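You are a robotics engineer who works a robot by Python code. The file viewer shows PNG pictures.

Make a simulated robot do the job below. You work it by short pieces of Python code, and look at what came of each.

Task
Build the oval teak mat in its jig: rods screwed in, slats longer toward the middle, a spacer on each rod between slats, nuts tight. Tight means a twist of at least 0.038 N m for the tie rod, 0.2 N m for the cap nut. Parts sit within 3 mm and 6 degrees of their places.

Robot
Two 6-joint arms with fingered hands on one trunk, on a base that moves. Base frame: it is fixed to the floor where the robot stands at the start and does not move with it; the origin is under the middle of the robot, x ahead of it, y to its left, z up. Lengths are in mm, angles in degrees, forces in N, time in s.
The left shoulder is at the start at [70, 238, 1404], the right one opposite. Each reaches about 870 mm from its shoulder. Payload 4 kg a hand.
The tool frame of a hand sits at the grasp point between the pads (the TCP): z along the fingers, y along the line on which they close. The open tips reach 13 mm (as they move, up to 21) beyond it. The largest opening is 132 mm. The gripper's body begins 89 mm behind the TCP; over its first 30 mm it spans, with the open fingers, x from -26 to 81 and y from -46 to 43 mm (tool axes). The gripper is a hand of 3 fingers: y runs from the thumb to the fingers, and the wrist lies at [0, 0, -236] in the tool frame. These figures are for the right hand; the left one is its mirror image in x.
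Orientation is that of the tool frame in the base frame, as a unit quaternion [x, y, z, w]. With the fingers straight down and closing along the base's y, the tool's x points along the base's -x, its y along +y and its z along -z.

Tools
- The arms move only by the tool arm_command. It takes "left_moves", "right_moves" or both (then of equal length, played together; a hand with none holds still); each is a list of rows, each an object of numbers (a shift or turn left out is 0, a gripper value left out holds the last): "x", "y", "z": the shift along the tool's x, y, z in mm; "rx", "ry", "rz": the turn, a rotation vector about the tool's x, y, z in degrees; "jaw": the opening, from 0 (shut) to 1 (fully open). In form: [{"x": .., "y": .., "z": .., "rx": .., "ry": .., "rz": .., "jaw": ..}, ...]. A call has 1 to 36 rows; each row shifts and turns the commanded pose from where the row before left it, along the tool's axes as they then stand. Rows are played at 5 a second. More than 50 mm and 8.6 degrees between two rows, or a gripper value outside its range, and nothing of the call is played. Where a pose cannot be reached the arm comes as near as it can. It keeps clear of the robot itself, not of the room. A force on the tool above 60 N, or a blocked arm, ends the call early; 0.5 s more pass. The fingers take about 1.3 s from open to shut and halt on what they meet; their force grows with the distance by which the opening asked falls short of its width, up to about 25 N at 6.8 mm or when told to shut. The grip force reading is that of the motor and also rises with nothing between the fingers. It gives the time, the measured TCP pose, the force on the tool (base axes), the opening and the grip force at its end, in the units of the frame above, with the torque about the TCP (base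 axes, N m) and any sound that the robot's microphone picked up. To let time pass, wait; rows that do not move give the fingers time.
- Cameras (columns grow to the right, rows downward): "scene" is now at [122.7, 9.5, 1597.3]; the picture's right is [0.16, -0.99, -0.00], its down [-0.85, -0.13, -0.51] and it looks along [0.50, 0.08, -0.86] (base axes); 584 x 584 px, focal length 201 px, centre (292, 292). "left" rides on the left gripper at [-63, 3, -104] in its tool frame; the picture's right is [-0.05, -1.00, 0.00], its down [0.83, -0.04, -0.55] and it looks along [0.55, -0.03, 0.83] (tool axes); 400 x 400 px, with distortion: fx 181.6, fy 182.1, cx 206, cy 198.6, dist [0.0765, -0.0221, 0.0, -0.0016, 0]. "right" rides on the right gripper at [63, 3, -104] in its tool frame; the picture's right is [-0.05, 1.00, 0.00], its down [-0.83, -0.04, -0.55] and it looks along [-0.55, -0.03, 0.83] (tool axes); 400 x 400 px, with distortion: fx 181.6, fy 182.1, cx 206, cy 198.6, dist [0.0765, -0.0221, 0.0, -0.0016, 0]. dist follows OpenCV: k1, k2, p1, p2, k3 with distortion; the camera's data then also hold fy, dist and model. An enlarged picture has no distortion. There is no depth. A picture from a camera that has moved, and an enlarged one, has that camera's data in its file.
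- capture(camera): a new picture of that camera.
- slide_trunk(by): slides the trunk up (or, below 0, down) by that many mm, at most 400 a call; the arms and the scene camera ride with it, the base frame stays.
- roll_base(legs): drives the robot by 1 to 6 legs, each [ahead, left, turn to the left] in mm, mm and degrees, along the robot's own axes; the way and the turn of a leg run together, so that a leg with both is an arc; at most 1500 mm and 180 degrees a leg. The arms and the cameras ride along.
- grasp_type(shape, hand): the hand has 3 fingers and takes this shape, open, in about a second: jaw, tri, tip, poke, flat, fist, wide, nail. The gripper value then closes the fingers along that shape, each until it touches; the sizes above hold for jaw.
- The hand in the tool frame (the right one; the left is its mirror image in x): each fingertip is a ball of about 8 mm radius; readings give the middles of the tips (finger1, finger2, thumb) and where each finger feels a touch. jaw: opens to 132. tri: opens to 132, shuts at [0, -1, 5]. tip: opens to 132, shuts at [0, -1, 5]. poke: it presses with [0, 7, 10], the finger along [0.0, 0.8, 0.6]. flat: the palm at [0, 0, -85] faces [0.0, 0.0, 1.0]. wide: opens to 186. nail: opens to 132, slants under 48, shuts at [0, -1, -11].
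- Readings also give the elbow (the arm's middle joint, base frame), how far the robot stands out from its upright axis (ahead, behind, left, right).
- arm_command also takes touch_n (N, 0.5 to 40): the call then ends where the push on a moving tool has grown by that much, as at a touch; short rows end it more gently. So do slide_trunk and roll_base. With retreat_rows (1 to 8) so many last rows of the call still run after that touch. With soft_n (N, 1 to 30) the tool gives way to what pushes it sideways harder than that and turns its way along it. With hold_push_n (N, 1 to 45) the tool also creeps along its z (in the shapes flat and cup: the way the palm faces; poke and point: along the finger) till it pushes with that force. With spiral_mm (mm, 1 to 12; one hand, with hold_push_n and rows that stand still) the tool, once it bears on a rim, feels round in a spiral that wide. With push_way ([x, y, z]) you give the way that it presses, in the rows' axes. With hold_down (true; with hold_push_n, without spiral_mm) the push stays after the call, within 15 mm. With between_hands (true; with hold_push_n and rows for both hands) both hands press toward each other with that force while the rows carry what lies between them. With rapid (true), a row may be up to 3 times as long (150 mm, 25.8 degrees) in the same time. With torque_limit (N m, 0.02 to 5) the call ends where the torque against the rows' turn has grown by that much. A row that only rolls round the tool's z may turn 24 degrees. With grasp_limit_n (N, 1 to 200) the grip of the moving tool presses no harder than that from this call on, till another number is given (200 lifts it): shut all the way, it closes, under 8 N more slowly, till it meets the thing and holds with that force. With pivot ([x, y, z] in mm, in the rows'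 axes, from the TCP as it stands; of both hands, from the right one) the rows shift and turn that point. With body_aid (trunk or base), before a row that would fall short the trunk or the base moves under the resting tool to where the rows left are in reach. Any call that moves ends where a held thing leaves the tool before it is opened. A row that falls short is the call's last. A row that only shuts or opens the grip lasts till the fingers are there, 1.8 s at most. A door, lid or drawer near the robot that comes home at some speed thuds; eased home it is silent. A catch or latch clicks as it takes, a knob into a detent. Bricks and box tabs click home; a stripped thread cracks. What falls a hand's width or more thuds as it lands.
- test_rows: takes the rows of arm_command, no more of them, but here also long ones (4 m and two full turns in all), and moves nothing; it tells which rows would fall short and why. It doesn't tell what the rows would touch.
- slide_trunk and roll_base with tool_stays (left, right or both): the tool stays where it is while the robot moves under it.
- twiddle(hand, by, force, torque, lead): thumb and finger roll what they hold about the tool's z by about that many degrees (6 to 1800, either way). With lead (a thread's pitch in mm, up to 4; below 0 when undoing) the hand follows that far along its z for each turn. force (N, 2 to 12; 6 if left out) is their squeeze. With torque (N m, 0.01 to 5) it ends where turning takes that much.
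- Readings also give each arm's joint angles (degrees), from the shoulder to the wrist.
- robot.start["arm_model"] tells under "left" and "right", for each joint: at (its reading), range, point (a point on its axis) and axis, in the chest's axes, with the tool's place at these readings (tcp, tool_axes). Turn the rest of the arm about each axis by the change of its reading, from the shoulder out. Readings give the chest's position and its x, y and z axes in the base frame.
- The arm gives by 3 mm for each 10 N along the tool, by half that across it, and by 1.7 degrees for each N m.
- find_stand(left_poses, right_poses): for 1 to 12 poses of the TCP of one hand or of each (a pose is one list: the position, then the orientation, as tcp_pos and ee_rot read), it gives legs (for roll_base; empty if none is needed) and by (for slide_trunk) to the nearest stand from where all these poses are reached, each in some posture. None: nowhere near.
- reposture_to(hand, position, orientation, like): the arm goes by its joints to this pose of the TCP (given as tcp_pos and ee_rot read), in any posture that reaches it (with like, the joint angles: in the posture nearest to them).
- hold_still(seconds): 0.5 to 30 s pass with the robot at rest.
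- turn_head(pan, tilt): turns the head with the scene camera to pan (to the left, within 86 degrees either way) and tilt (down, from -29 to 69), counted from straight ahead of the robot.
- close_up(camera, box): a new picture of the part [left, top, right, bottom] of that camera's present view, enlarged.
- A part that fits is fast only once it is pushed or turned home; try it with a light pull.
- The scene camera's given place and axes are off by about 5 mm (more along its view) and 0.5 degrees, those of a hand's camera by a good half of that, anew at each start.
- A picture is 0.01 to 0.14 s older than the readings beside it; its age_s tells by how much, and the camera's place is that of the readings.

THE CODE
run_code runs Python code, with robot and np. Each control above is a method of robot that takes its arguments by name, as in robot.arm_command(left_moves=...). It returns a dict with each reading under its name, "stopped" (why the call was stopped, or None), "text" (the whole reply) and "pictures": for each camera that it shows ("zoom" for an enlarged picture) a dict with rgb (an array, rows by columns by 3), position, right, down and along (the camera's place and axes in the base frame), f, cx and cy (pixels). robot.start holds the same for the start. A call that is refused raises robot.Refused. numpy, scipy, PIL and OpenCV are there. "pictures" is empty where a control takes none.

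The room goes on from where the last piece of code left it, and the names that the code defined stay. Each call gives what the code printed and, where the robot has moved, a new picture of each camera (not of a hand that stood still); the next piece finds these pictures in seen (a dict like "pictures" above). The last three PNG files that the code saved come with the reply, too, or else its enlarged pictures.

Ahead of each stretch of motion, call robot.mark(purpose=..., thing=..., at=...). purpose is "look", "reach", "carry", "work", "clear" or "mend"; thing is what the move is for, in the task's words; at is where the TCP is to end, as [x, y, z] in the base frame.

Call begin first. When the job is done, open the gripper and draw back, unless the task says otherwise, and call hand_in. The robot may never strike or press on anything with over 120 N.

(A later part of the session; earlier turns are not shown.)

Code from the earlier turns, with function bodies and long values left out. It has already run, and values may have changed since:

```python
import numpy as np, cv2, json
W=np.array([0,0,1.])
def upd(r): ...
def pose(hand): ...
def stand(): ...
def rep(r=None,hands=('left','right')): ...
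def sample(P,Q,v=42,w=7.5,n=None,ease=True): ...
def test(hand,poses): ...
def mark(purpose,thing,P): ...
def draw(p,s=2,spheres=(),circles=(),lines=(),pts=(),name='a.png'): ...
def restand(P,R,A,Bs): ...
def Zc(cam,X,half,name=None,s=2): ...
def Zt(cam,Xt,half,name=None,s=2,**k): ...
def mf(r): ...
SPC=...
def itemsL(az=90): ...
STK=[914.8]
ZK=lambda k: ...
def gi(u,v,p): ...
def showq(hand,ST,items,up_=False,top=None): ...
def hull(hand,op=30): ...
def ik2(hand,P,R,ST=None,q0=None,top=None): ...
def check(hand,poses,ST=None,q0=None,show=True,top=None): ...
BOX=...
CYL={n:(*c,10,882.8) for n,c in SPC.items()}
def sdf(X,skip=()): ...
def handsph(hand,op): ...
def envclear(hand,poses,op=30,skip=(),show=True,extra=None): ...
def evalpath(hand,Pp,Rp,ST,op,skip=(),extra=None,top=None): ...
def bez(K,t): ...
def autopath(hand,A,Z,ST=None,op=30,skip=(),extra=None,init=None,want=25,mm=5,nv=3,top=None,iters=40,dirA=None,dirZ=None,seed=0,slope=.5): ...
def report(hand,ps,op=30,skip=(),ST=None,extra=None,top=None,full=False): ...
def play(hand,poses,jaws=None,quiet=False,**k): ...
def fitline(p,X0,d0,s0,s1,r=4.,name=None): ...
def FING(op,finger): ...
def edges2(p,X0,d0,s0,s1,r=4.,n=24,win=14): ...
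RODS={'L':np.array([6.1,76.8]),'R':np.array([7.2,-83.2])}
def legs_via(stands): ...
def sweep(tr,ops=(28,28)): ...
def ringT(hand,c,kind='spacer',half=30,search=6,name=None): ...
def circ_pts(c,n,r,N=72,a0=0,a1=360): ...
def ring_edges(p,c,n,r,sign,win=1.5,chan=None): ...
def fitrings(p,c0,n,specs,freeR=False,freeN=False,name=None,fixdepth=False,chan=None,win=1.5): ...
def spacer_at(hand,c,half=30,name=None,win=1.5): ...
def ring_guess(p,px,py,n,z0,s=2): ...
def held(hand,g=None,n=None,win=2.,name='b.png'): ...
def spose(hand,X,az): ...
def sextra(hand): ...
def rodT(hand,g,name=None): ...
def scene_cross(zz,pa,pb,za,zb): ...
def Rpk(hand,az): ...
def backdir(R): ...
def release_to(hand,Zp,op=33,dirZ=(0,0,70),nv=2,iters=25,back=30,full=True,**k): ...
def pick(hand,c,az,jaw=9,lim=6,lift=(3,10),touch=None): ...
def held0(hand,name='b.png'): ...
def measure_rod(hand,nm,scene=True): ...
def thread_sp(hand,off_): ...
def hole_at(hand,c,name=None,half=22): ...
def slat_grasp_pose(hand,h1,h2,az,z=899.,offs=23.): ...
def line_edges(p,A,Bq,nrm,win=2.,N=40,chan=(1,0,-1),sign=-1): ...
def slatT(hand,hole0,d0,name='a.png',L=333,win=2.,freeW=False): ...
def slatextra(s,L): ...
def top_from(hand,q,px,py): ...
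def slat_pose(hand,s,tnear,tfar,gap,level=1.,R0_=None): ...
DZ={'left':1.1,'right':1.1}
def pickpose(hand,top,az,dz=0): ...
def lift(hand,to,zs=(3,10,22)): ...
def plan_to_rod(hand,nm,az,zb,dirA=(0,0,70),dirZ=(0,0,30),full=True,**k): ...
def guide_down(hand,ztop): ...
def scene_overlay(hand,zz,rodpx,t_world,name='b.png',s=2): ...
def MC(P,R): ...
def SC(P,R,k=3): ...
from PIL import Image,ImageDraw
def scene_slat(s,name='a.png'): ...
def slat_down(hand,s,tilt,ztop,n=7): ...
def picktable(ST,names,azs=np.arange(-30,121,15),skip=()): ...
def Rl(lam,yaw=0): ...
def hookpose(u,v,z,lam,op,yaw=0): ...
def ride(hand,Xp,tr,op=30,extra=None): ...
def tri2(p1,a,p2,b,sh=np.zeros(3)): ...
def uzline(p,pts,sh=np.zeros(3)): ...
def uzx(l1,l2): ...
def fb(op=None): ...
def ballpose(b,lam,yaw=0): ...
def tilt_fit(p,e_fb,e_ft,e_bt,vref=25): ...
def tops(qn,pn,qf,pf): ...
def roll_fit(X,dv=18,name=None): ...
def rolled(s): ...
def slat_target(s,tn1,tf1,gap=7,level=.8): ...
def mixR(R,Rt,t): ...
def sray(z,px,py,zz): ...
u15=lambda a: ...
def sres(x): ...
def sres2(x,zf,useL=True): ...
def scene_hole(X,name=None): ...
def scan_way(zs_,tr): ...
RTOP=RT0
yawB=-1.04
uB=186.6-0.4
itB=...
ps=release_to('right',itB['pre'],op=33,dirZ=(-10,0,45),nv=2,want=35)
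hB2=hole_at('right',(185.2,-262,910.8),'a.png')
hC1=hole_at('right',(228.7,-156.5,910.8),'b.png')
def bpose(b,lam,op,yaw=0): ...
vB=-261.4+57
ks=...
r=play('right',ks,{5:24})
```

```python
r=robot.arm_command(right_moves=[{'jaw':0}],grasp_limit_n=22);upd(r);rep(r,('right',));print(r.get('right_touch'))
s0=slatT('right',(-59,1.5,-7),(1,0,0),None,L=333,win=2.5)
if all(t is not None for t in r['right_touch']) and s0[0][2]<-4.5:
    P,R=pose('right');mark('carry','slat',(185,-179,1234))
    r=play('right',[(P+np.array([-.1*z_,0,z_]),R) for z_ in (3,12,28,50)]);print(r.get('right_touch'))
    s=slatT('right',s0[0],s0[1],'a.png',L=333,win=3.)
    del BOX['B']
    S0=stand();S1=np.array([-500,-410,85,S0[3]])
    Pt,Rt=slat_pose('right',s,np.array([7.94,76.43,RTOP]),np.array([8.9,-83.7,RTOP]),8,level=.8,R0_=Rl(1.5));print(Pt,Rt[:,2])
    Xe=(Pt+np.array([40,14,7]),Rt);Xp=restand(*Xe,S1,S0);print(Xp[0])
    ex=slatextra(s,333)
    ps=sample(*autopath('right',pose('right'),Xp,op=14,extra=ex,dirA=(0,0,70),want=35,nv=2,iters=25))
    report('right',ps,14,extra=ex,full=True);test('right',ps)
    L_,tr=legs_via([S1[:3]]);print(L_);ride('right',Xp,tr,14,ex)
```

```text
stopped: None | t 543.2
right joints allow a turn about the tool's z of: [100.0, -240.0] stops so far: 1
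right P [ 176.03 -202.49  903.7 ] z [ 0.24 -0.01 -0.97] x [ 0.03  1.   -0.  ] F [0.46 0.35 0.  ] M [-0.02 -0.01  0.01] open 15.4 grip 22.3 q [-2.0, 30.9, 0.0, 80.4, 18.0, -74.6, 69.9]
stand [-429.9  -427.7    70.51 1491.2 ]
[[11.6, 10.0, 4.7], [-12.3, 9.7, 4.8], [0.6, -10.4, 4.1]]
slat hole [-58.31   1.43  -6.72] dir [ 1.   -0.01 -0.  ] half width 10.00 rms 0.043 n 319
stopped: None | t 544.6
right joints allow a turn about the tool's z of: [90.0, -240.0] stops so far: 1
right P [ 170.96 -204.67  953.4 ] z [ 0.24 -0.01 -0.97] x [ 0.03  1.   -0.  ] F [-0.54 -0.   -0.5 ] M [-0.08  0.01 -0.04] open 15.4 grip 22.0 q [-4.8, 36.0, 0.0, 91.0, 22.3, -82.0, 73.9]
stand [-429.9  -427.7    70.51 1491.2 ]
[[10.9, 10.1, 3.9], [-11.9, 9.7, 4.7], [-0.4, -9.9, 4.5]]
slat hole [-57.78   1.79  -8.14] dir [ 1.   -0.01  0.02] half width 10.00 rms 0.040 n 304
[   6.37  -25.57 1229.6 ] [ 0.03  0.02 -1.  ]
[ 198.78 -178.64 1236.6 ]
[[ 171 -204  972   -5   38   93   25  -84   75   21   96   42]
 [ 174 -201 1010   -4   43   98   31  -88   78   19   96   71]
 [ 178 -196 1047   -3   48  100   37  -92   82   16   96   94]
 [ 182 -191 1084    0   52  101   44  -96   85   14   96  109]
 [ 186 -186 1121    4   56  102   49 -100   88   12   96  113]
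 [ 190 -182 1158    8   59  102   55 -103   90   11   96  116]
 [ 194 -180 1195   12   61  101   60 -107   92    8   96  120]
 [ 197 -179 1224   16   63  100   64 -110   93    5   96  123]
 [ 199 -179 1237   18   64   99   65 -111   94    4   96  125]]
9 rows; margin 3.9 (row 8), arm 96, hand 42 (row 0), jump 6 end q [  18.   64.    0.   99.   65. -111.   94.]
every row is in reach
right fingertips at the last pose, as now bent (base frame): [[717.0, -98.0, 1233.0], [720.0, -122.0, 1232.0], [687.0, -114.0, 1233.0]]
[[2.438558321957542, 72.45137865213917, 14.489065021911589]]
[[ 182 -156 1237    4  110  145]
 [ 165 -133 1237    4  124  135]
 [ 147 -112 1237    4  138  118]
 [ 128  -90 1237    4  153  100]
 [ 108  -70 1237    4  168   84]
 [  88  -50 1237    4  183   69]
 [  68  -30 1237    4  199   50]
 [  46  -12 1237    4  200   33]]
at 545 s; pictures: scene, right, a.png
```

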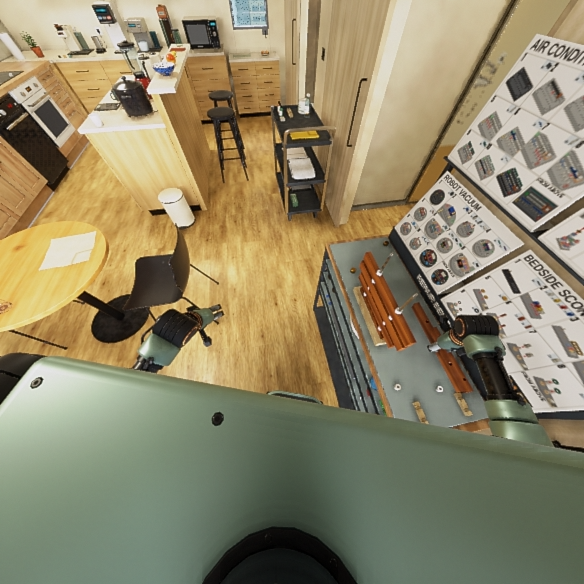

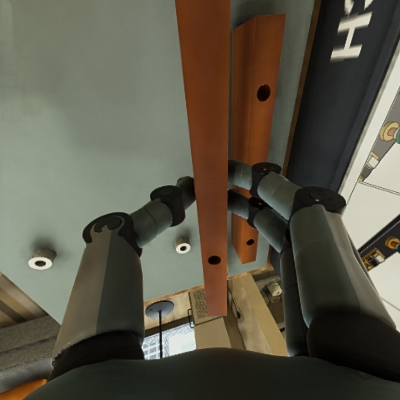

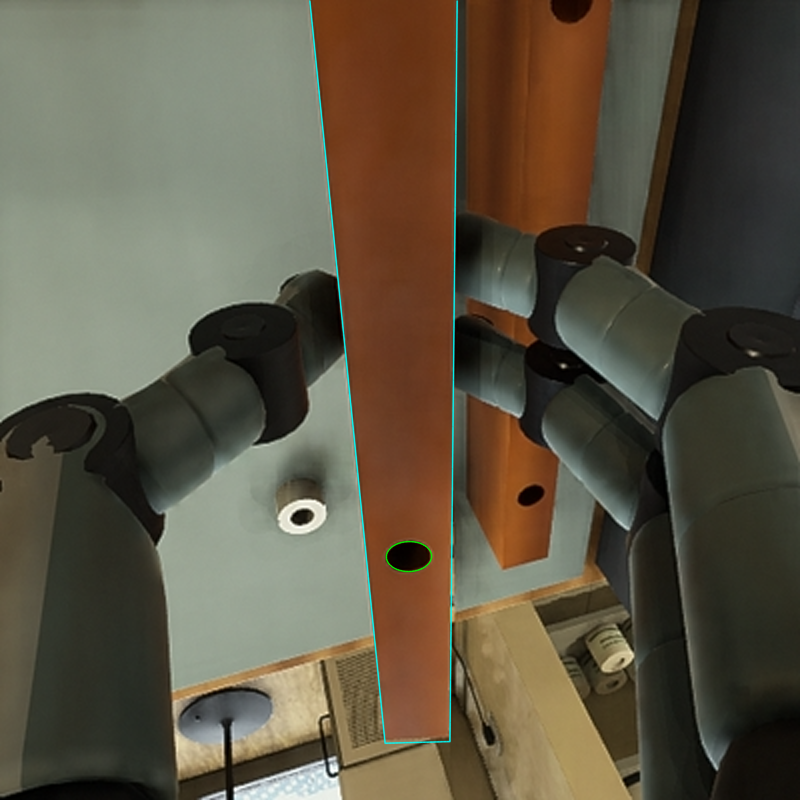

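```python
mark('carry','slat',Pt);r=play('right',ps);print(r.get('right_touch'))
s=slatT('right',s[0],s[1],None,L=333,win=2.5)
P,R=pose('right');hole,d,n=s;zb=min((P+R@(hole+d*k-n*40))[2] for k in (-86,246));print('lowest',zb)
if zb>1192 and not r['stopped']:
    r=robot.roll_base(legs=L_);upd(r);rep(r,('right',))
    P,R=pose('right');Pl=Pt+np.array([26,12,4]);r=play('right',[(P+(Pl-P)*.55,mixR(R,Rt,.55)),(Pl,Rt)])
    s=slatT('right',s[0],s[1],None,L=333,win=2.5)
    P,R=pose('right');tn=np.array([7.9,76.4,RTOP]);tf=np.array([8.9,-83.7,RTOP])
    qn=Zt('right',R.T@(tn-P),20);qf=Zt('right',R.T@(tf-P),20)
    draw(qn,2,circles=[(R.T@(tn-P),R.T@W,2.8)],name='b.png');draw(qf,2,circles=[(R.T@(tf-P),R.T@W,2.8)],name='c.png')
    zs=[Zc('scene',(*RODS[k],1186),12) for k in 'LR']
    Image.fromarray(np.hstack([z_['rgb'] for z_ in zs])).save('a.png')
```

```text
stopped: None | t 546.9
right joints allow a turn about the tool's z of: [70.0, -260.0] stops so far: 1
right P [ 201.02 -180.79 1236.7 ] z [ 0.03  0.01 -1.  ] x [0.25 0.97 0.01] F [ 0.93  0.71 -1.6 ] M [-0.01 -0.04  0.02] open 15.4 grip 21.9 q [17.1, 65.4, 0.0, 99.4, 66.8, -110.0, 93.7]
stand [-429.9  -427.7    70.51 1490.4 ]
[[11.1, 9.8, 4.2], [-12.4, 10.2, 4.3], [-0.4, -10.9, 4.1]]
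slat hole [-57.91   1.74  -8.33] dir [ 1.   -0.01  0.03] half width 10.00 rms 0.045 n 207
lowest 1200.5349081340169
stopped: None | t 548.8
stops so far: 1
right P [  44.73   -9.29 1236.9 ] z [ 0.03  0.01 -1.  ] x [-0.    1.    0.01] F [ 0.07 -0.35 -0.4 ] M [-0.05  0.01 -0.04] open 15.4 grip 22.0 q [17.1, 65.3, 0.0, 99.6, 66.7, -110.0, 93.8]
stand [-505.55 -408.48   85.21 1491.3 ]
stopped: None | t 550.1
right joints allow a turn about the tool's z of: [70.0, -270.0] stops so far: 1
right P [  32.67  -14.72 1234.4 ] z [ 0.02  0.02 -1.  ] x [-0.    1.    0.02] F [-1.15 -0.73 -1.7 ] M [-0.06  0.    0.02] open 15.4 grip 21.9 q [15.1, 66.1, 0.0, 102.6, 68.1, -109.1, 96.7]
stand [-505.46 -408.52   85.21 1491.6 ]
slat hole [-57.5    1.82  -8.58] dir [ 1.   -0.01  0.03] half width 10.00 rms 0.060 n 207
at 550 s; pictures: scene, right, left, b.png, c.png, a.png
```

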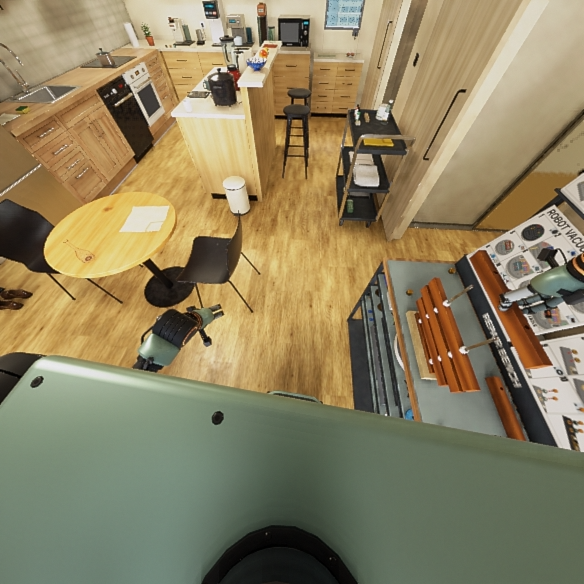

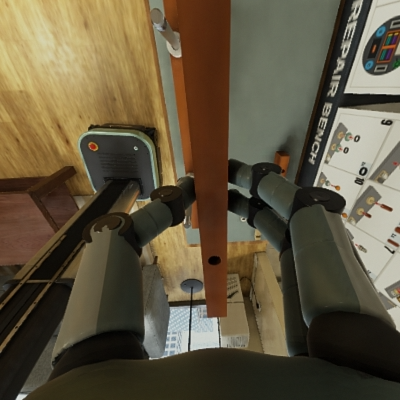

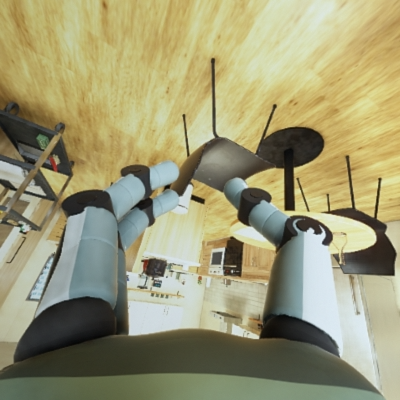

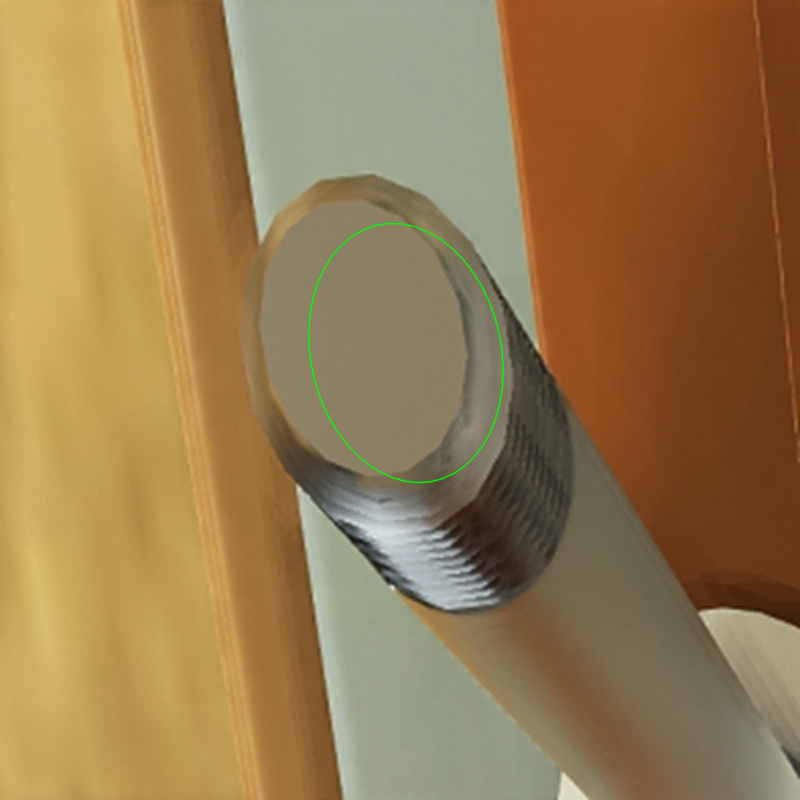

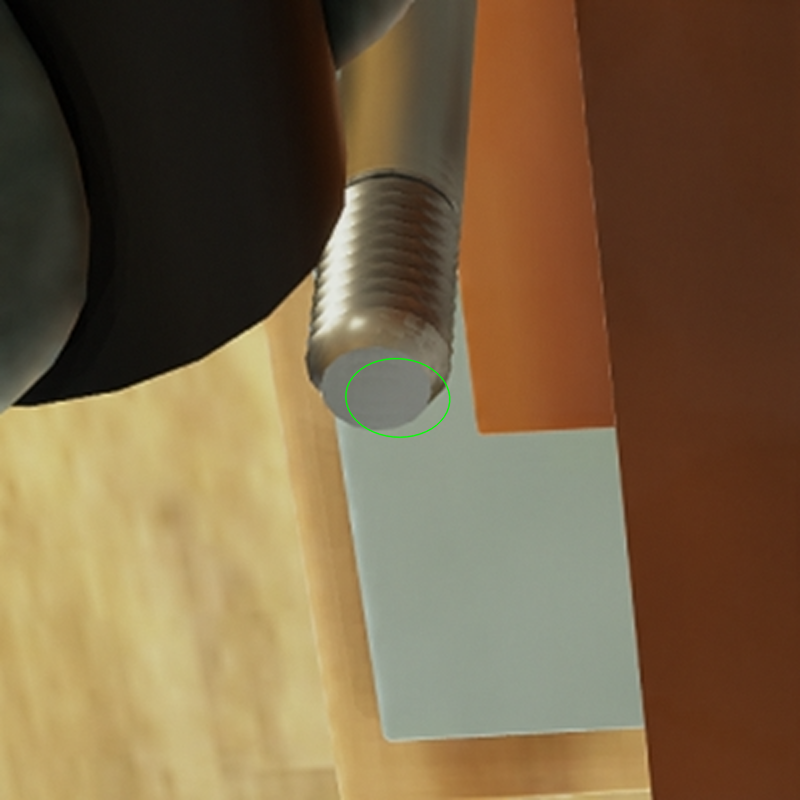

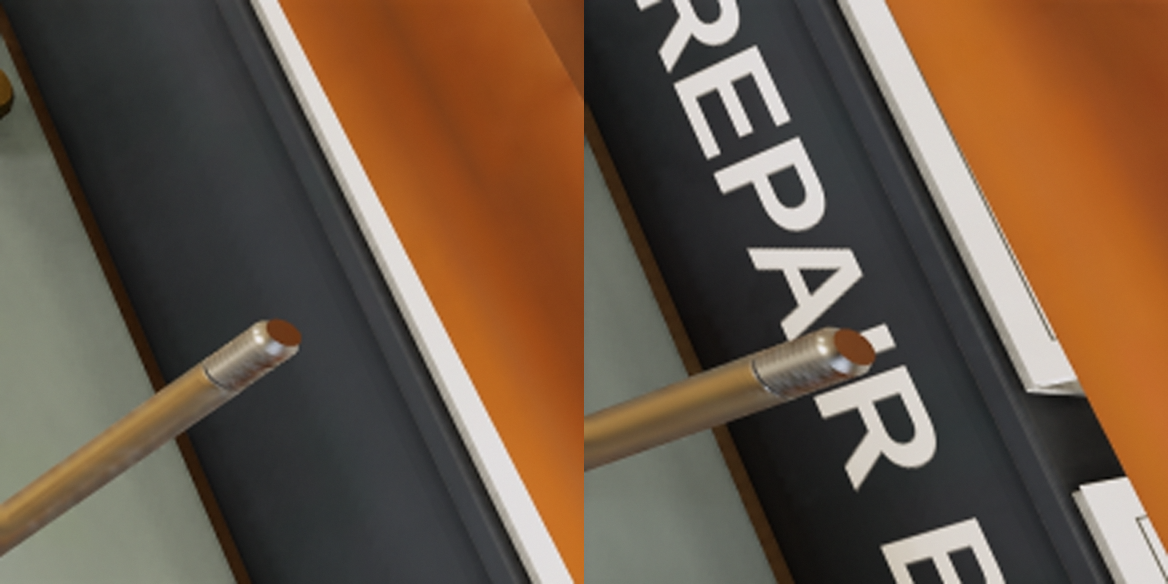

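```python
tn1,tf1=tops(qn,(363,337),qf,(376,388));print(tn1,tf1)
rs=[sray(zs[0],283,333,RTOP),sray(zs[1],853-584,347,RTOP)];print(rs)
Pt,Rt=slat_target(s,tn1,tf1,gap=6.5,level=.8)
P,R=pose('right');ps=[(P+(Pt-P)*np.array([.6,.6,.3]),mixR(R,Rt,.6)),(Pt,Rt)]
mark('carry','slat',Pt);r=play('right',ps)
P,R=pose('right');hole,d,n=rolled(s)
for k,r_ in zip((160,0),rs):
    X=Pt+Rt@(hole+d*k);X[2]+=RTOP-tn1[2];c,rr,z_=scene_hole(X);print(X,P+R@(hole+d*k),c,rr,'hole - rod',(c-r_).round(2))
```

```text
dist 159.76 z by scale 1187.98
[   6.69   76.86 1187.98] [   7.79  -83.13 1187.98]
[array([   3.12,   78.68, 1188.2 ]), array([   3.77,  -81.12, 1188.2 ])]
[   7.79  -83.13 1194.87] [   7.79  -83.04 1234.87]
[   6.69   76.86 1194.48] [   6.7    76.96 1234.48]
[   6.2   -25.33 1227.7 ] [ 0.03  0.03 -1.  ] (array([   9.32,   70.09,    0.  ,  108.46,   71.75, -104.06,  102.61]), np.float64(4.953084096341627))
stopped: None | t 551.0
right joints allow a turn about the tool's z of: [60.0, -270.0] stops so far: 1
right P [   4.25  -26.12 1228.9 ] z [ 0.03  0.03 -1.  ] x [0.   1.   0.03] F [ 0.02  0.32 -1.4 ] M [-0.02  0.01  0.02] open 15.4 grip 22.2 q [9.7, 70.0, 0.0, 109.4, 71.9, -104.7, 103.7]
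stand [-505.46 -408.52   85.21 1491.6 ]
[   6.7    76.96 1234.7 ] [   4.92   76.17 1235.66] [   3.72   79.87 1234.7 ] [5.12] hole - rod [ 0.6   1.18 46.5 ]
[   7.79  -83.04 1235.09] [   5.72  -83.82 1236.08] [   4.58  -80.26 1235.09] [5.2] hole - rod [ 0.81  0.86 46.89]
at 551 s; pictures: scene, right, 1621_zoom.png, 1623_zoom.png
```

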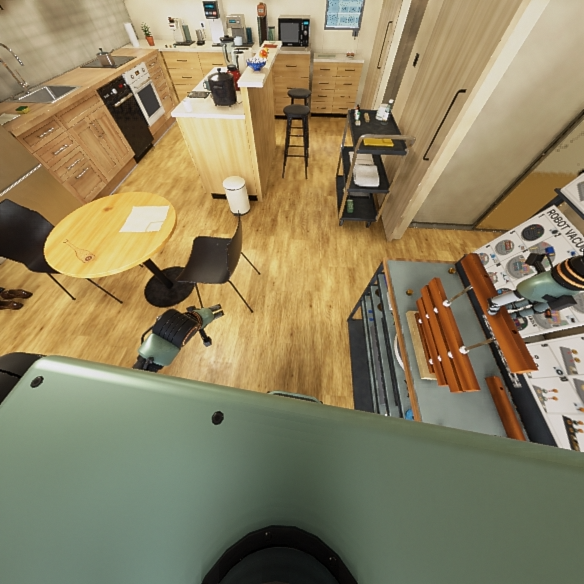

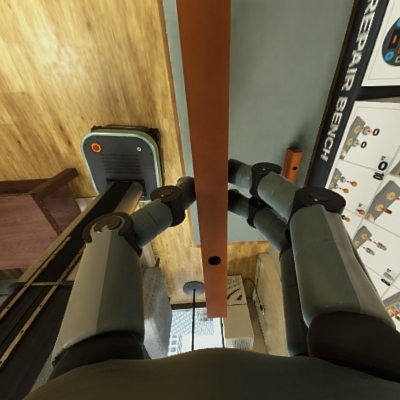

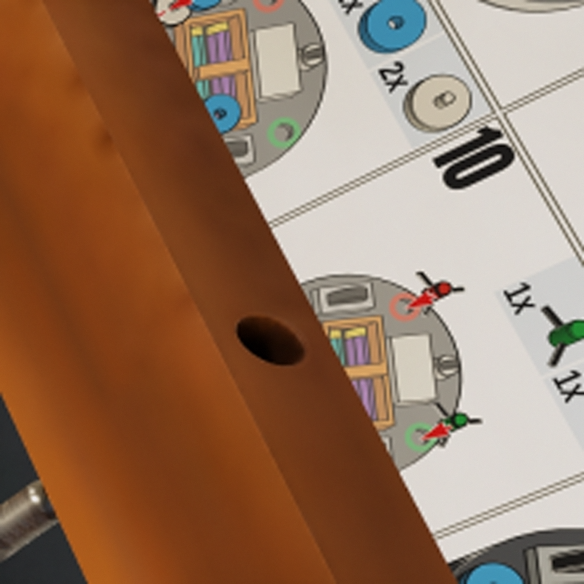

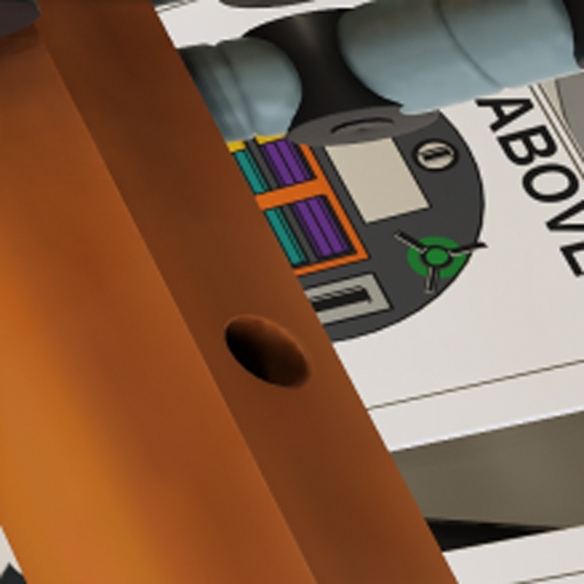

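```python
P,R=pose('right');mark('work','slat',P-W*114);dd=np.array([.6,0,0])
r=play('right',[(P+dd-W*z_,R) for z_ in (3,6,9,12,16,21,28,36,45)],touch_n=2.2);print(r.get('right_touch'))
s=slatT('right',s[0],s[1],None,L=333,win=2.5)
P,R=pose('right');hole,d,n=rolled(s)
for k in (0,160): print(P+R@(hole+d*k-n*40),P+R@(hole+d*k))
if not r['stopped'] and abs(s[1][2])<.06:
    RODS['R']=tuple((P+R@(hole-n*20))[:2]);RODS['L']=tuple((P+R@(hole+d*160-n*20))[:2])
    ps=slat_down('right',rolled(s),np.degrees(np.arcsin(R[1,2])),STK[0]+52+5,n=4);o=envclear('right',ps,16)
    r=play('right',ps)
    if not r['stopped']:
        P,R=pose('right');r=play('right',[(P-W*z_,R) for z_ in (3,6,9,12,15)],touch_n=3.5);print(r.get('right_touch'))
    s=slatT('right',s[0],s[1],'b.png',L=333,win=3)
    P,R=pose('right');hole,d,n=rolled(s)
    for k in (0,160): print(P+R@(hole+d*k-n*40),P+R@(hole+d*k))
z=Zc('scene',(7,-3,1060),66,'a.png',2)
```

```text
stopped: None | t 553.5
right joints allow a turn about the tool's z of: [70.0, -270.0] stops so far: 1
right P [   7.5   -26.34 1182.2 ] z [ 0.03  0.03 -1.  ] x [0.   1.   0.03] F [ 1.06  0.76 -2.1 ] M [-0.07  0.03  0.  ] open 15.4 grip 22.2 q [4.6, 66.7, 0.0, 108.0, 66.9, -100.3, 101.8]
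stand [-505.46 -408.52   85.21 1491.6 ]
[[11.6, 10.1, 5.3], [-11.8, 9.5, 5.0], [-0.4, -10.0, 3.3]]
slat hole [-57.81   1.83  -8.73] dir [ 1.   -0.01  0.02] half width 10.00 rms 0.069 n 285
[   8.95  -84.24 1149.49] [   9.    -84.36 1189.49]
[   8.02   75.75 1149.95] [   8.07   75.64 1189.95]
  clear [('rodR', (27.6, 9, 3)), ('rodL', (33.7, 0, 3)), ('D1', (36.1, 29, 3)), ('spR', (41.9, 20, 3))]
stopped: None | t 554.7
right joints allow a turn about the tool's z of: [70.0, -270.0] stops so far: 1
right P [   8.2   -24.57 1117.4 ] z [ 0.03  0.02 -1.  ] x [0.   1.   0.02] F [-0.06  0.67 -2.  ] M [-0.07  0.03  0.04] open 15.4 grip 22.3 q [1.6, 58.0, 0.0, 103.8, 57.1, -97.6, 96.8]
stand [-505.46 -408.52   85.21 1491.6 ]
stopped: stopped in row 4 (right hand): the force on the tool changed by as much as was asked; the commanded pose now lies on the row's line, as far along as the tool got | t 555.9
right joints allow a turn about the tool's z of: [70.0, -270.0] stops so far: 1 stopped in row 4 (right hand): the force on the tool changed by as much as was asked; the commanded pose now lies on the row's line, as far along as the tool got
right P [   7.66  -23.49 1113.9 ] z [ 0.03  0.03 -1.  ] x [0.   1.   0.03] F [ 0.43 -0.28 -0.2 ] M [0.01 0.06 0.04] open 15.7 grip 21.9 q [1.5, 57.3, 0.0, 103.7, 56.3, -97.5, 96.7]
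stand [-505.46 -408.52   85.21 1491.5 ]
[[11.6, 9.4, 5.2], [-12.3, 9.8, 4.9], [0.6, -9.2, 4.2]]
slat hole [-58.12   2.04  -8.4 ] dir [ 1.   -0.01  0.03] half width 10.00 rms 0.052 n 247
[   9.33  -81.82 1080.86] [   9.38  -81.81 1120.86]
[   8.35   78.18 1080.84] [   8.39   78.19 1120.84]
at 556 s; pictures: scene, right, b.png, a.png
```

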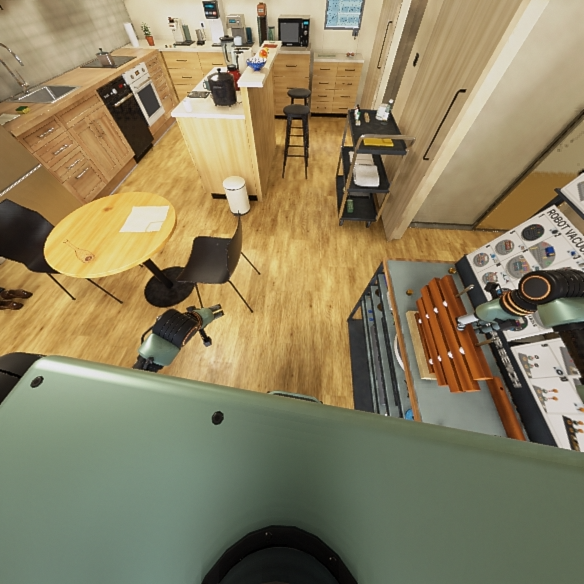

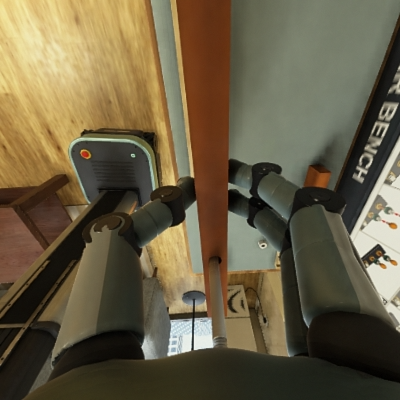

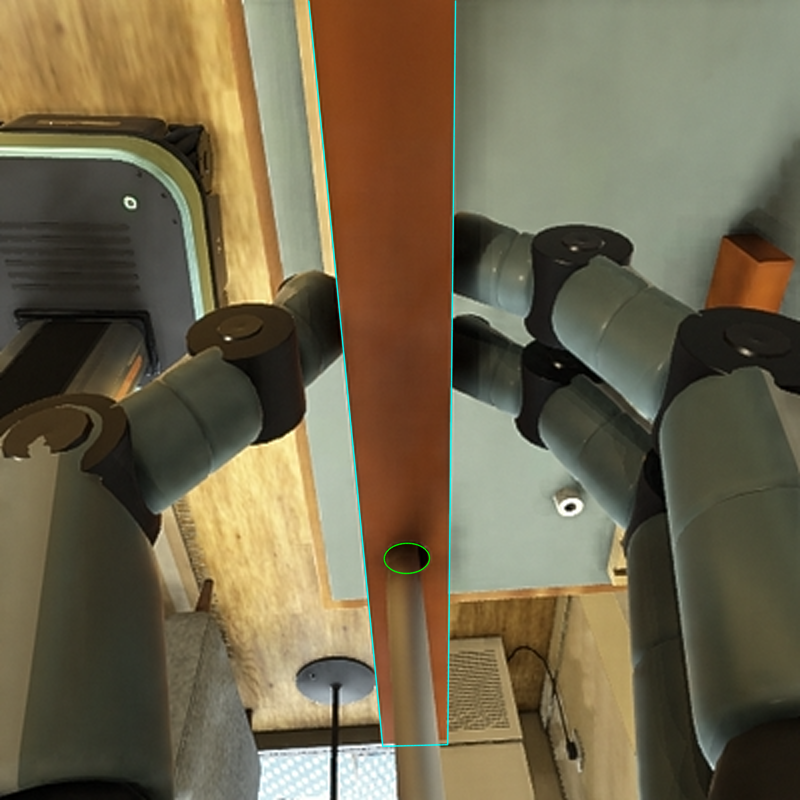

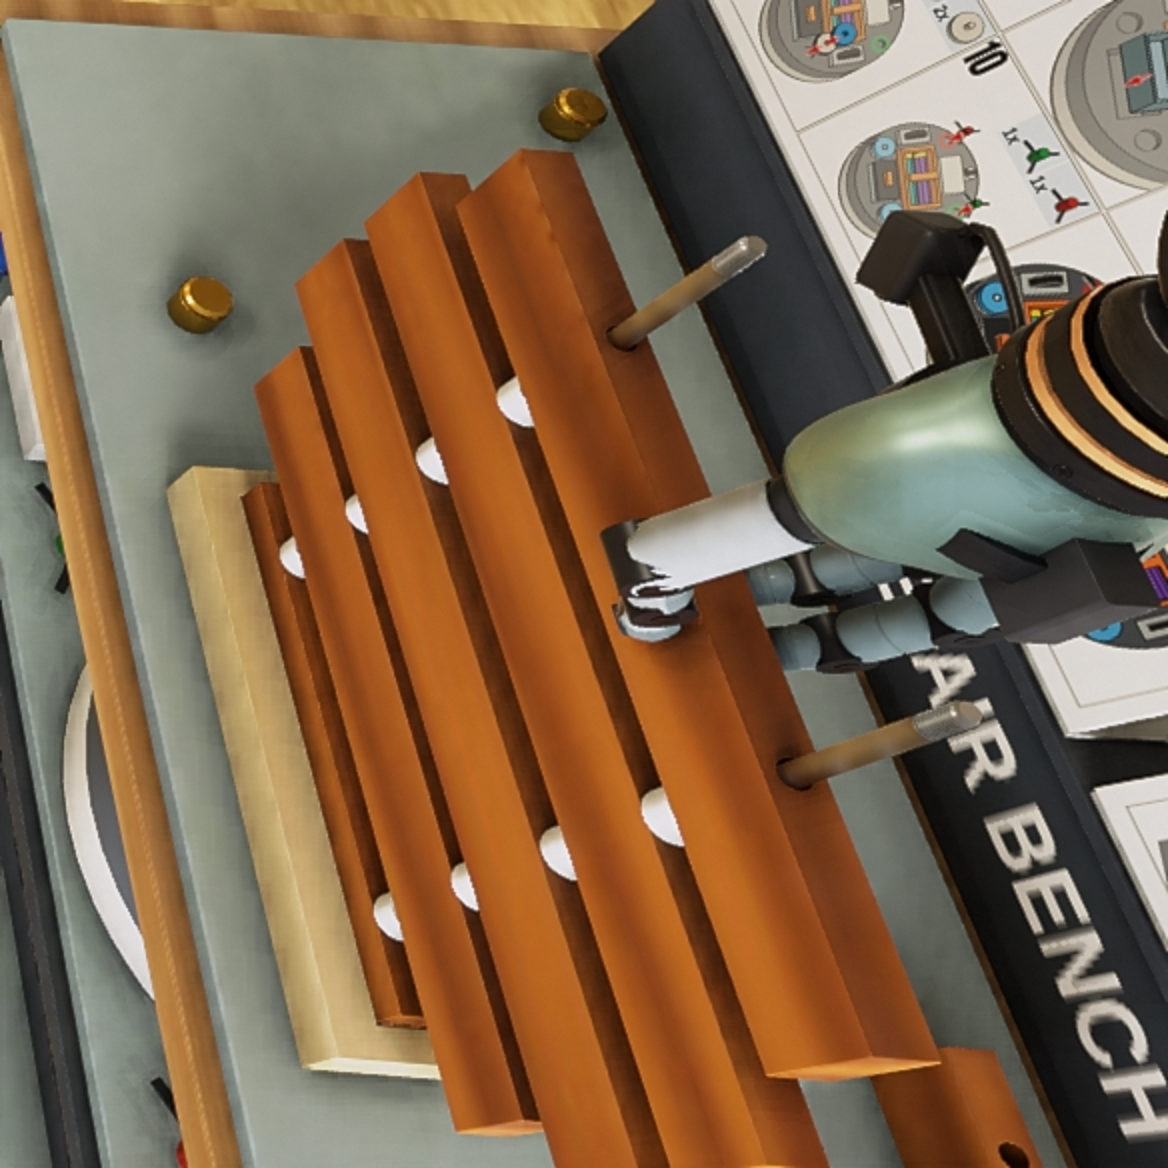

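```python
BOX['B1']=(8,-3,0.4,166.5,10,1081,1121);STK[0]=1121.0
CYL.pop('spL',None);CYL.pop('spR',None)
RODS['L']=(6.9,77.6);RODS['R']=(7.0,-81.8);SPC['s4']=(146.8,-328.6)
S1=stand();picktable(S1,['s1','s4'],azs=np.arange(-45,46,15))
P,R=pose('right');az=-12;Zp=pickpose('right',(*SPC['s4'],882.8),az,27)
k1=(P+W*20,R);k2=(P+W*38+np.array([5,0,0]),R)
path=sample(*autopath('right',k2,Zp,op=32,dirA=(100,0,5),dirZ=(0,0,60),nv=3,iters=40,want=30,init=[[40,0,0],[40,0,0],[20,0,0]]))
ps=[(P,R),(P+W*6,R),k1,k2]+path;report('right',ps[1:],32,full=True);test('right',ps)
```

```text
az       -45     -30     -15       0      15      30      45
s1    20/ 29  22/ 41  22/ 40  16/ 34  10/ 30   5/ 25   0/ 19
s4    11/ 12  11/ 18  10/ 25   8/ 22   1/ 16  -2/ 10  -5/  4
[[   8  -23 1120    2   58  103   57  -98   96   11  115    5]
 [   8  -23 1134    3   59  104   59  -99   97   10  128    8]
 [  13  -23 1152    4   62  104   62  -99   98    9  145   19]
 [  32  -24 1156    5   64   99   66  -99   93    8  152   22]
 [  65  -31 1179   11   65   91   69 -104   83    7  177   43]
 [  89  -57 1169    8   67   89   67 -105   76    6  175   36]
 [ 104  -81 1140    1   69   89   65 -101   72    6  154   34]
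 [ 118 -105 1110   -4   69   89   62  -97   68    5  128   48]
 [ 131 -129 1080  -10   69   89   59  -93   65    6  104   49]
 [ 142 -155 1051  -15   68   88   55  -90   62    6   85   60]
 [ 152 -183 1023  -20   67   88   51  -85   59    7   74   58]
 [ 160 -215  999  -26   67   88   48  -81   56    7   77   55]
 [ 163 -250  978  -34   67   90   44  -75   56    6   60   44]
 [ 161 -286  961  -44   69   93   40  -67   57    6   52   35]
 [ 153 -316  945  -52   68   95   32  -61   60    6   64   45]
 [ 148 -330  928  -53   64   95   23  -58   59    8   79   32]
 [ 147 -332  918  -52   60   94   18  -56   57   10   86   23]]
17 rows; margin 5.4 (row 7), arm 52, hand 5 (row 0), jump 10 end q [-52.  60.   0.  94.  18. -56.  57.]
every row is in reach
right fingertips at the last pose, as now bent (base frame): [[705.0, -257.0, 909.0], [725.0, -261.0, 921.0], [710.0, -289.0, 912.0]]
at 556 s; pictures: scene
```

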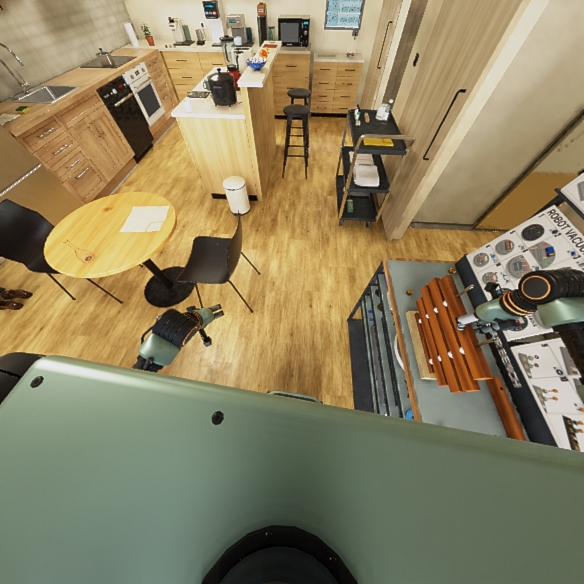

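```python
mark('clear','slat',ps[4][0]);mark('reach','spacer',Zp[0])
r=play('right',ps,{0:32,10:28})
c,e=spacer_at('right',(*SPC['s4'],882.8),name='a.png');print(c,e)
z=Zc('scene',(7,-3,1040),66,'b.png',1)
```

```text
stopped: None | t 561.4
right joints allow a turn about the tool's z of: [110.0, -230.0] stops so far: 1
right P [ 146.02 -333.15  919.  ] z [ 0.51 -0.14 -0.85] x [-0.72  0.47 -0.51] F [-0.35 -0.61  0.9 ] M [0.   0.01 0.01] open 27.4 grip 0.0 q [-53.2, 60.6, 0.0, 95.4, 17.5, -56.8, 58.8]
stand [-505.46 -408.52   85.21 1491.6 ]
[ 146.26 -329.94  881.65] 0.019766914493438037
at 561 s; pictures: scene, right, a.png, b.png
```

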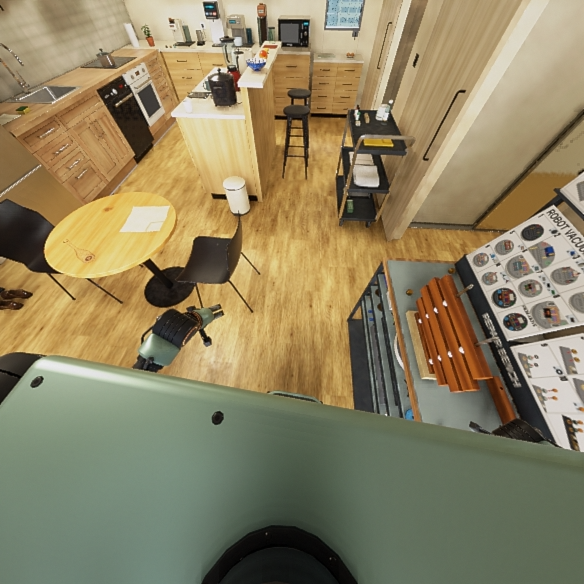

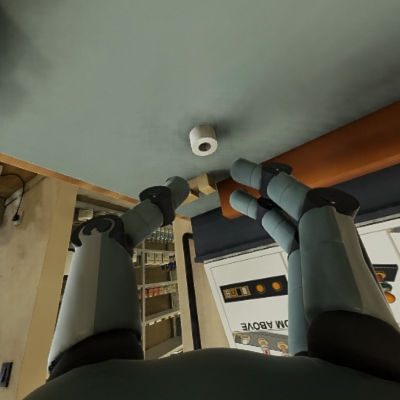

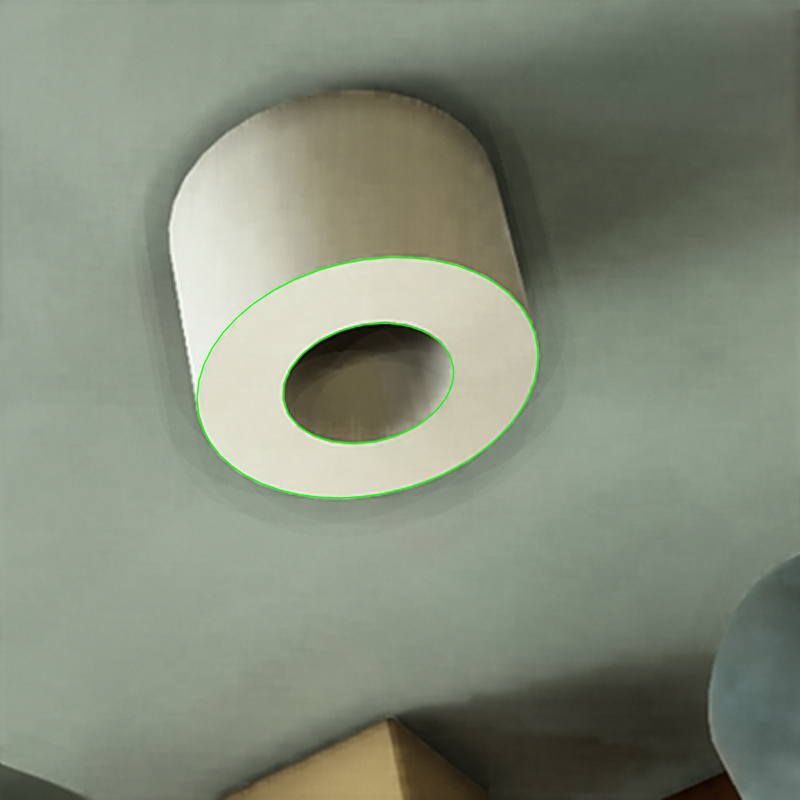

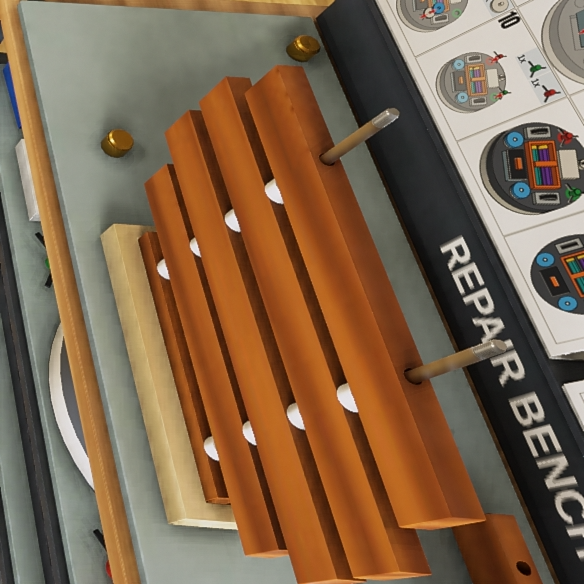

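```python
DZ['right']=1.3
Pg,Rg=pickpose('right',c,az);envclear('right',[(Pg,Rg)],27.4,skip=('s4',))
r=pick('right',c,az)
lift('right',(*RODS['L'],1225),zs=(3,10,22));del CYL['s4']
ps,ok=plan_to_rod('right','L',45,STK[0]+14.3,dirA=(10,20,90),dirZ=(0,-20,30),nv=3,iters=40)
```

```text
clear [('rest2', (24.7, 20, 0)), ('C', (43.9, 23, 0)), ('rest1', (44.9, 35, 0)), ('s1', (58.5, 0, 0))]
shift [  0.86   0.25 -29.08]
down None [-0.56 -0.58  0.78] [ 1.69 -0.89  4.8 ] [None, None, [4.9, -25.2, 14.4]]
shut 12.5 5.8 [[15.0, 11.8, 13.4], None, [4.4, -13.9, 8.9]] [ 1.02 -0.41  6.5 ]
stopped: None | t 564.7
right joints allow a turn about the tool's z of: [110.0, -220.0] stops so far: 1
right P [ 146.98 -333.43  911.  ] z [ 0.51 -0.14 -0.85] x [-0.72  0.47 -0.51] F [ 0.56  0.86 -0.7 ] M [ 0.01 -0.    0.01] open 10.7 grip 3.2 q [-51.0, 58.1, 0.0, 93.7, 16.4, -56.8, 56.3]
stand [-505.46 -408.52   85.21 1491.7 ]
[[9.1, 7.6, 5.4], None, [3.1, -9.3, 3.8]] [[11.5, 14.3, 5.2], [-12.2, 10.2, 4.0], [0.4, -16.5, 4.2]]
held [4.89 0.43 7.45] [-0.48  0.2  -0.85] rms 0.041 axis in bench [0.   0.07 1.  ]
6 rows; margin 17.4 (row 0), arm 108, hand 7 (row 5), jump 1 end q [  6.  41.   0. 109.  20. -89. -22.]
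[[ 147 -332  920  -52   58   95   11  -58   61   11   90   23]
 [ 144 -327  943  -55   58  101    1  -64   69   11   97   42]
 [ 137 -321  972  -57   57  106   -7  -71   74    9  106   69]
 [ 125 -312 1007  -59   56  112  -15  -80   76    7  117   65]
 [ 111 -299 1044  -60   55  118  -22  -88   74    6  129   59]
 [  98 -283 1079  -59   55  123  -27  -95   70    7  139   50]
 [  86 -263 1112  -58   54  128  -31 -100   64    8  148   47]
 [  76 -240 1144  -55   54  132  -34 -104   57   11  154   45]
 [  69 -212 1173  -51   56  135  -35 -107   49    8  148   47]
 [  64 -180 1198  -46   57  137  -32 -108   42    7  151   52]
 [  62 -145 1219  -40   60  138  -27 -109   35    6  162   42]
 [  63 -108 1236  -32   62  138  -20 -108   28    6  176   49]
 [  64  -69 1248  -23   63  136  -11 -106   21    8  171   58]
 [  65  -31 1255  -13   62  132   -2 -103   12    9  172   72]
 [  63   -1 1257   -4   59  128    6 -102    4   10  174   83]
 [  57   23 1256    2   56  124   13 -101   -3   12  175   69]
 [  45   43 1252    8   53  121   19 -101   -9   13  160   54]
 [  28   59 1244   12   50  117   24 -102  -14   13  144   36]
 [  12   70 1234   14   48  115   27 -101  -17   14  134   20]
 [   8   76 1227   14   47  114   28 -100  -20   15  130   12]]
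20 rows; margin 5.7 (row 10), arm 90, hand 12 (row 19), jump 10 end q [  14.   47.    0.  114.   28. -100.  -20.]
every row is in reach
at 565 s; pictures: scene, right, b.png
```

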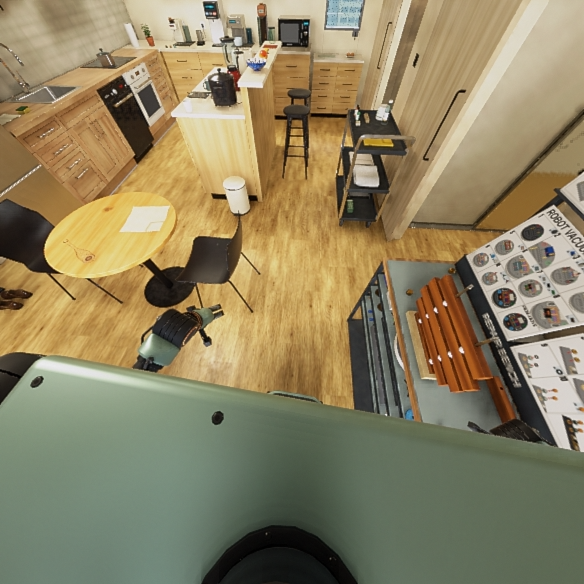

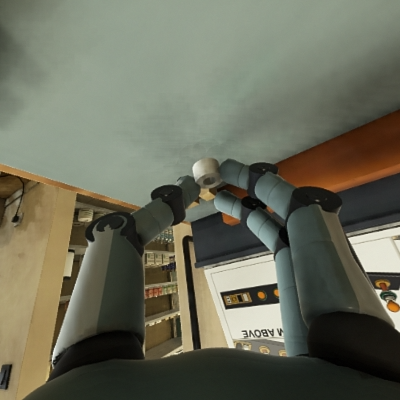

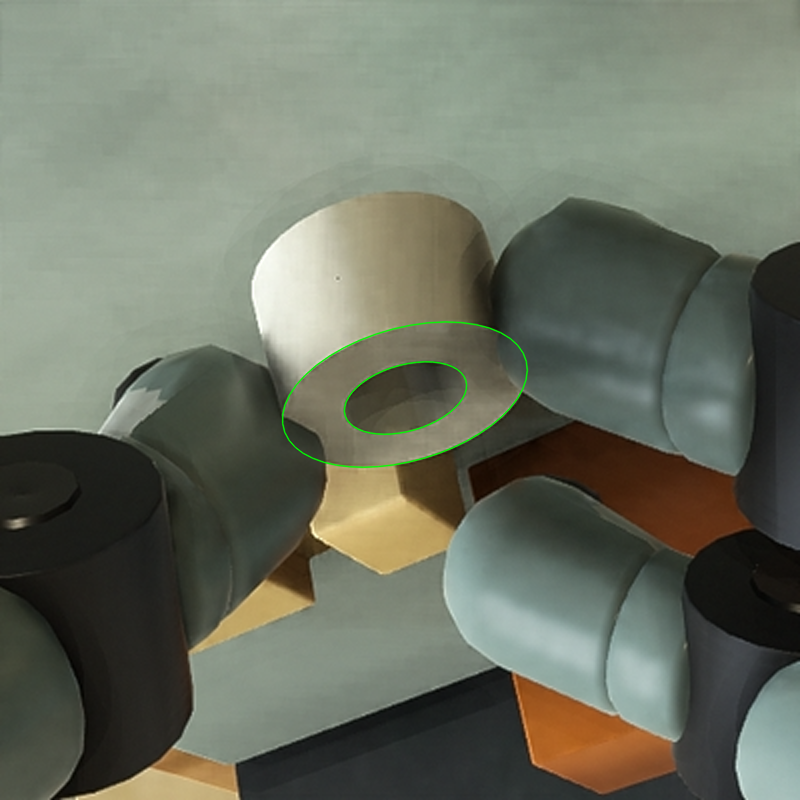

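```python
mark('carry','spacer',ps[-1][0]);r=play('right',ps);print(r.get('right_touch'))
RT0=RTOP;RTOP=1187.3;off_=measure_rod('right','L');RTOP=RT0;print(off_)
```

```text
stopped: None | t 569.7
right joints allow a turn about the tool's z of: [190.0, -150.0] stops so far: 1
right P [   7.76   75.8  1225.7 ] z [ 0.35  0.39 -0.85] x [-0.81 -0.33 -0.48] F [ 0.56  0.32 -0.1 ] M [ 0.    0.   -0.03] open 10.7 grip 2.9 q [14.3, 46.0, 0.0, 114.6, 27.2, -100.6, -19.8]
stand [-505.46 -408.52   85.21 1489.9 ]
[[9.6, 7.7, 4.8], None, [3.3, -9.1, 4.0]]
held [5.79 0.44 6.19] [-0.47  0.21 -0.86] rms 0.029 axis in bench [-0.01 -0.    1.  ]
 rod [   8.07   78.07 1187.82] offset [  2.88   1.37 -17.9 ]
 rod [   7.35   77.52 1188.61] offset [  2.17   0.82 -17.11]
 rod [   8.91   78.64 1186.93] offset [  3.73   1.94 -18.79]
 by height [   8.55   78.41 1187.3 ] [  3.36   1.71 -18.42]
[  3.21   1.6  -18.25]
at 570 s; pictures: scene, right, a.png, c.png
```

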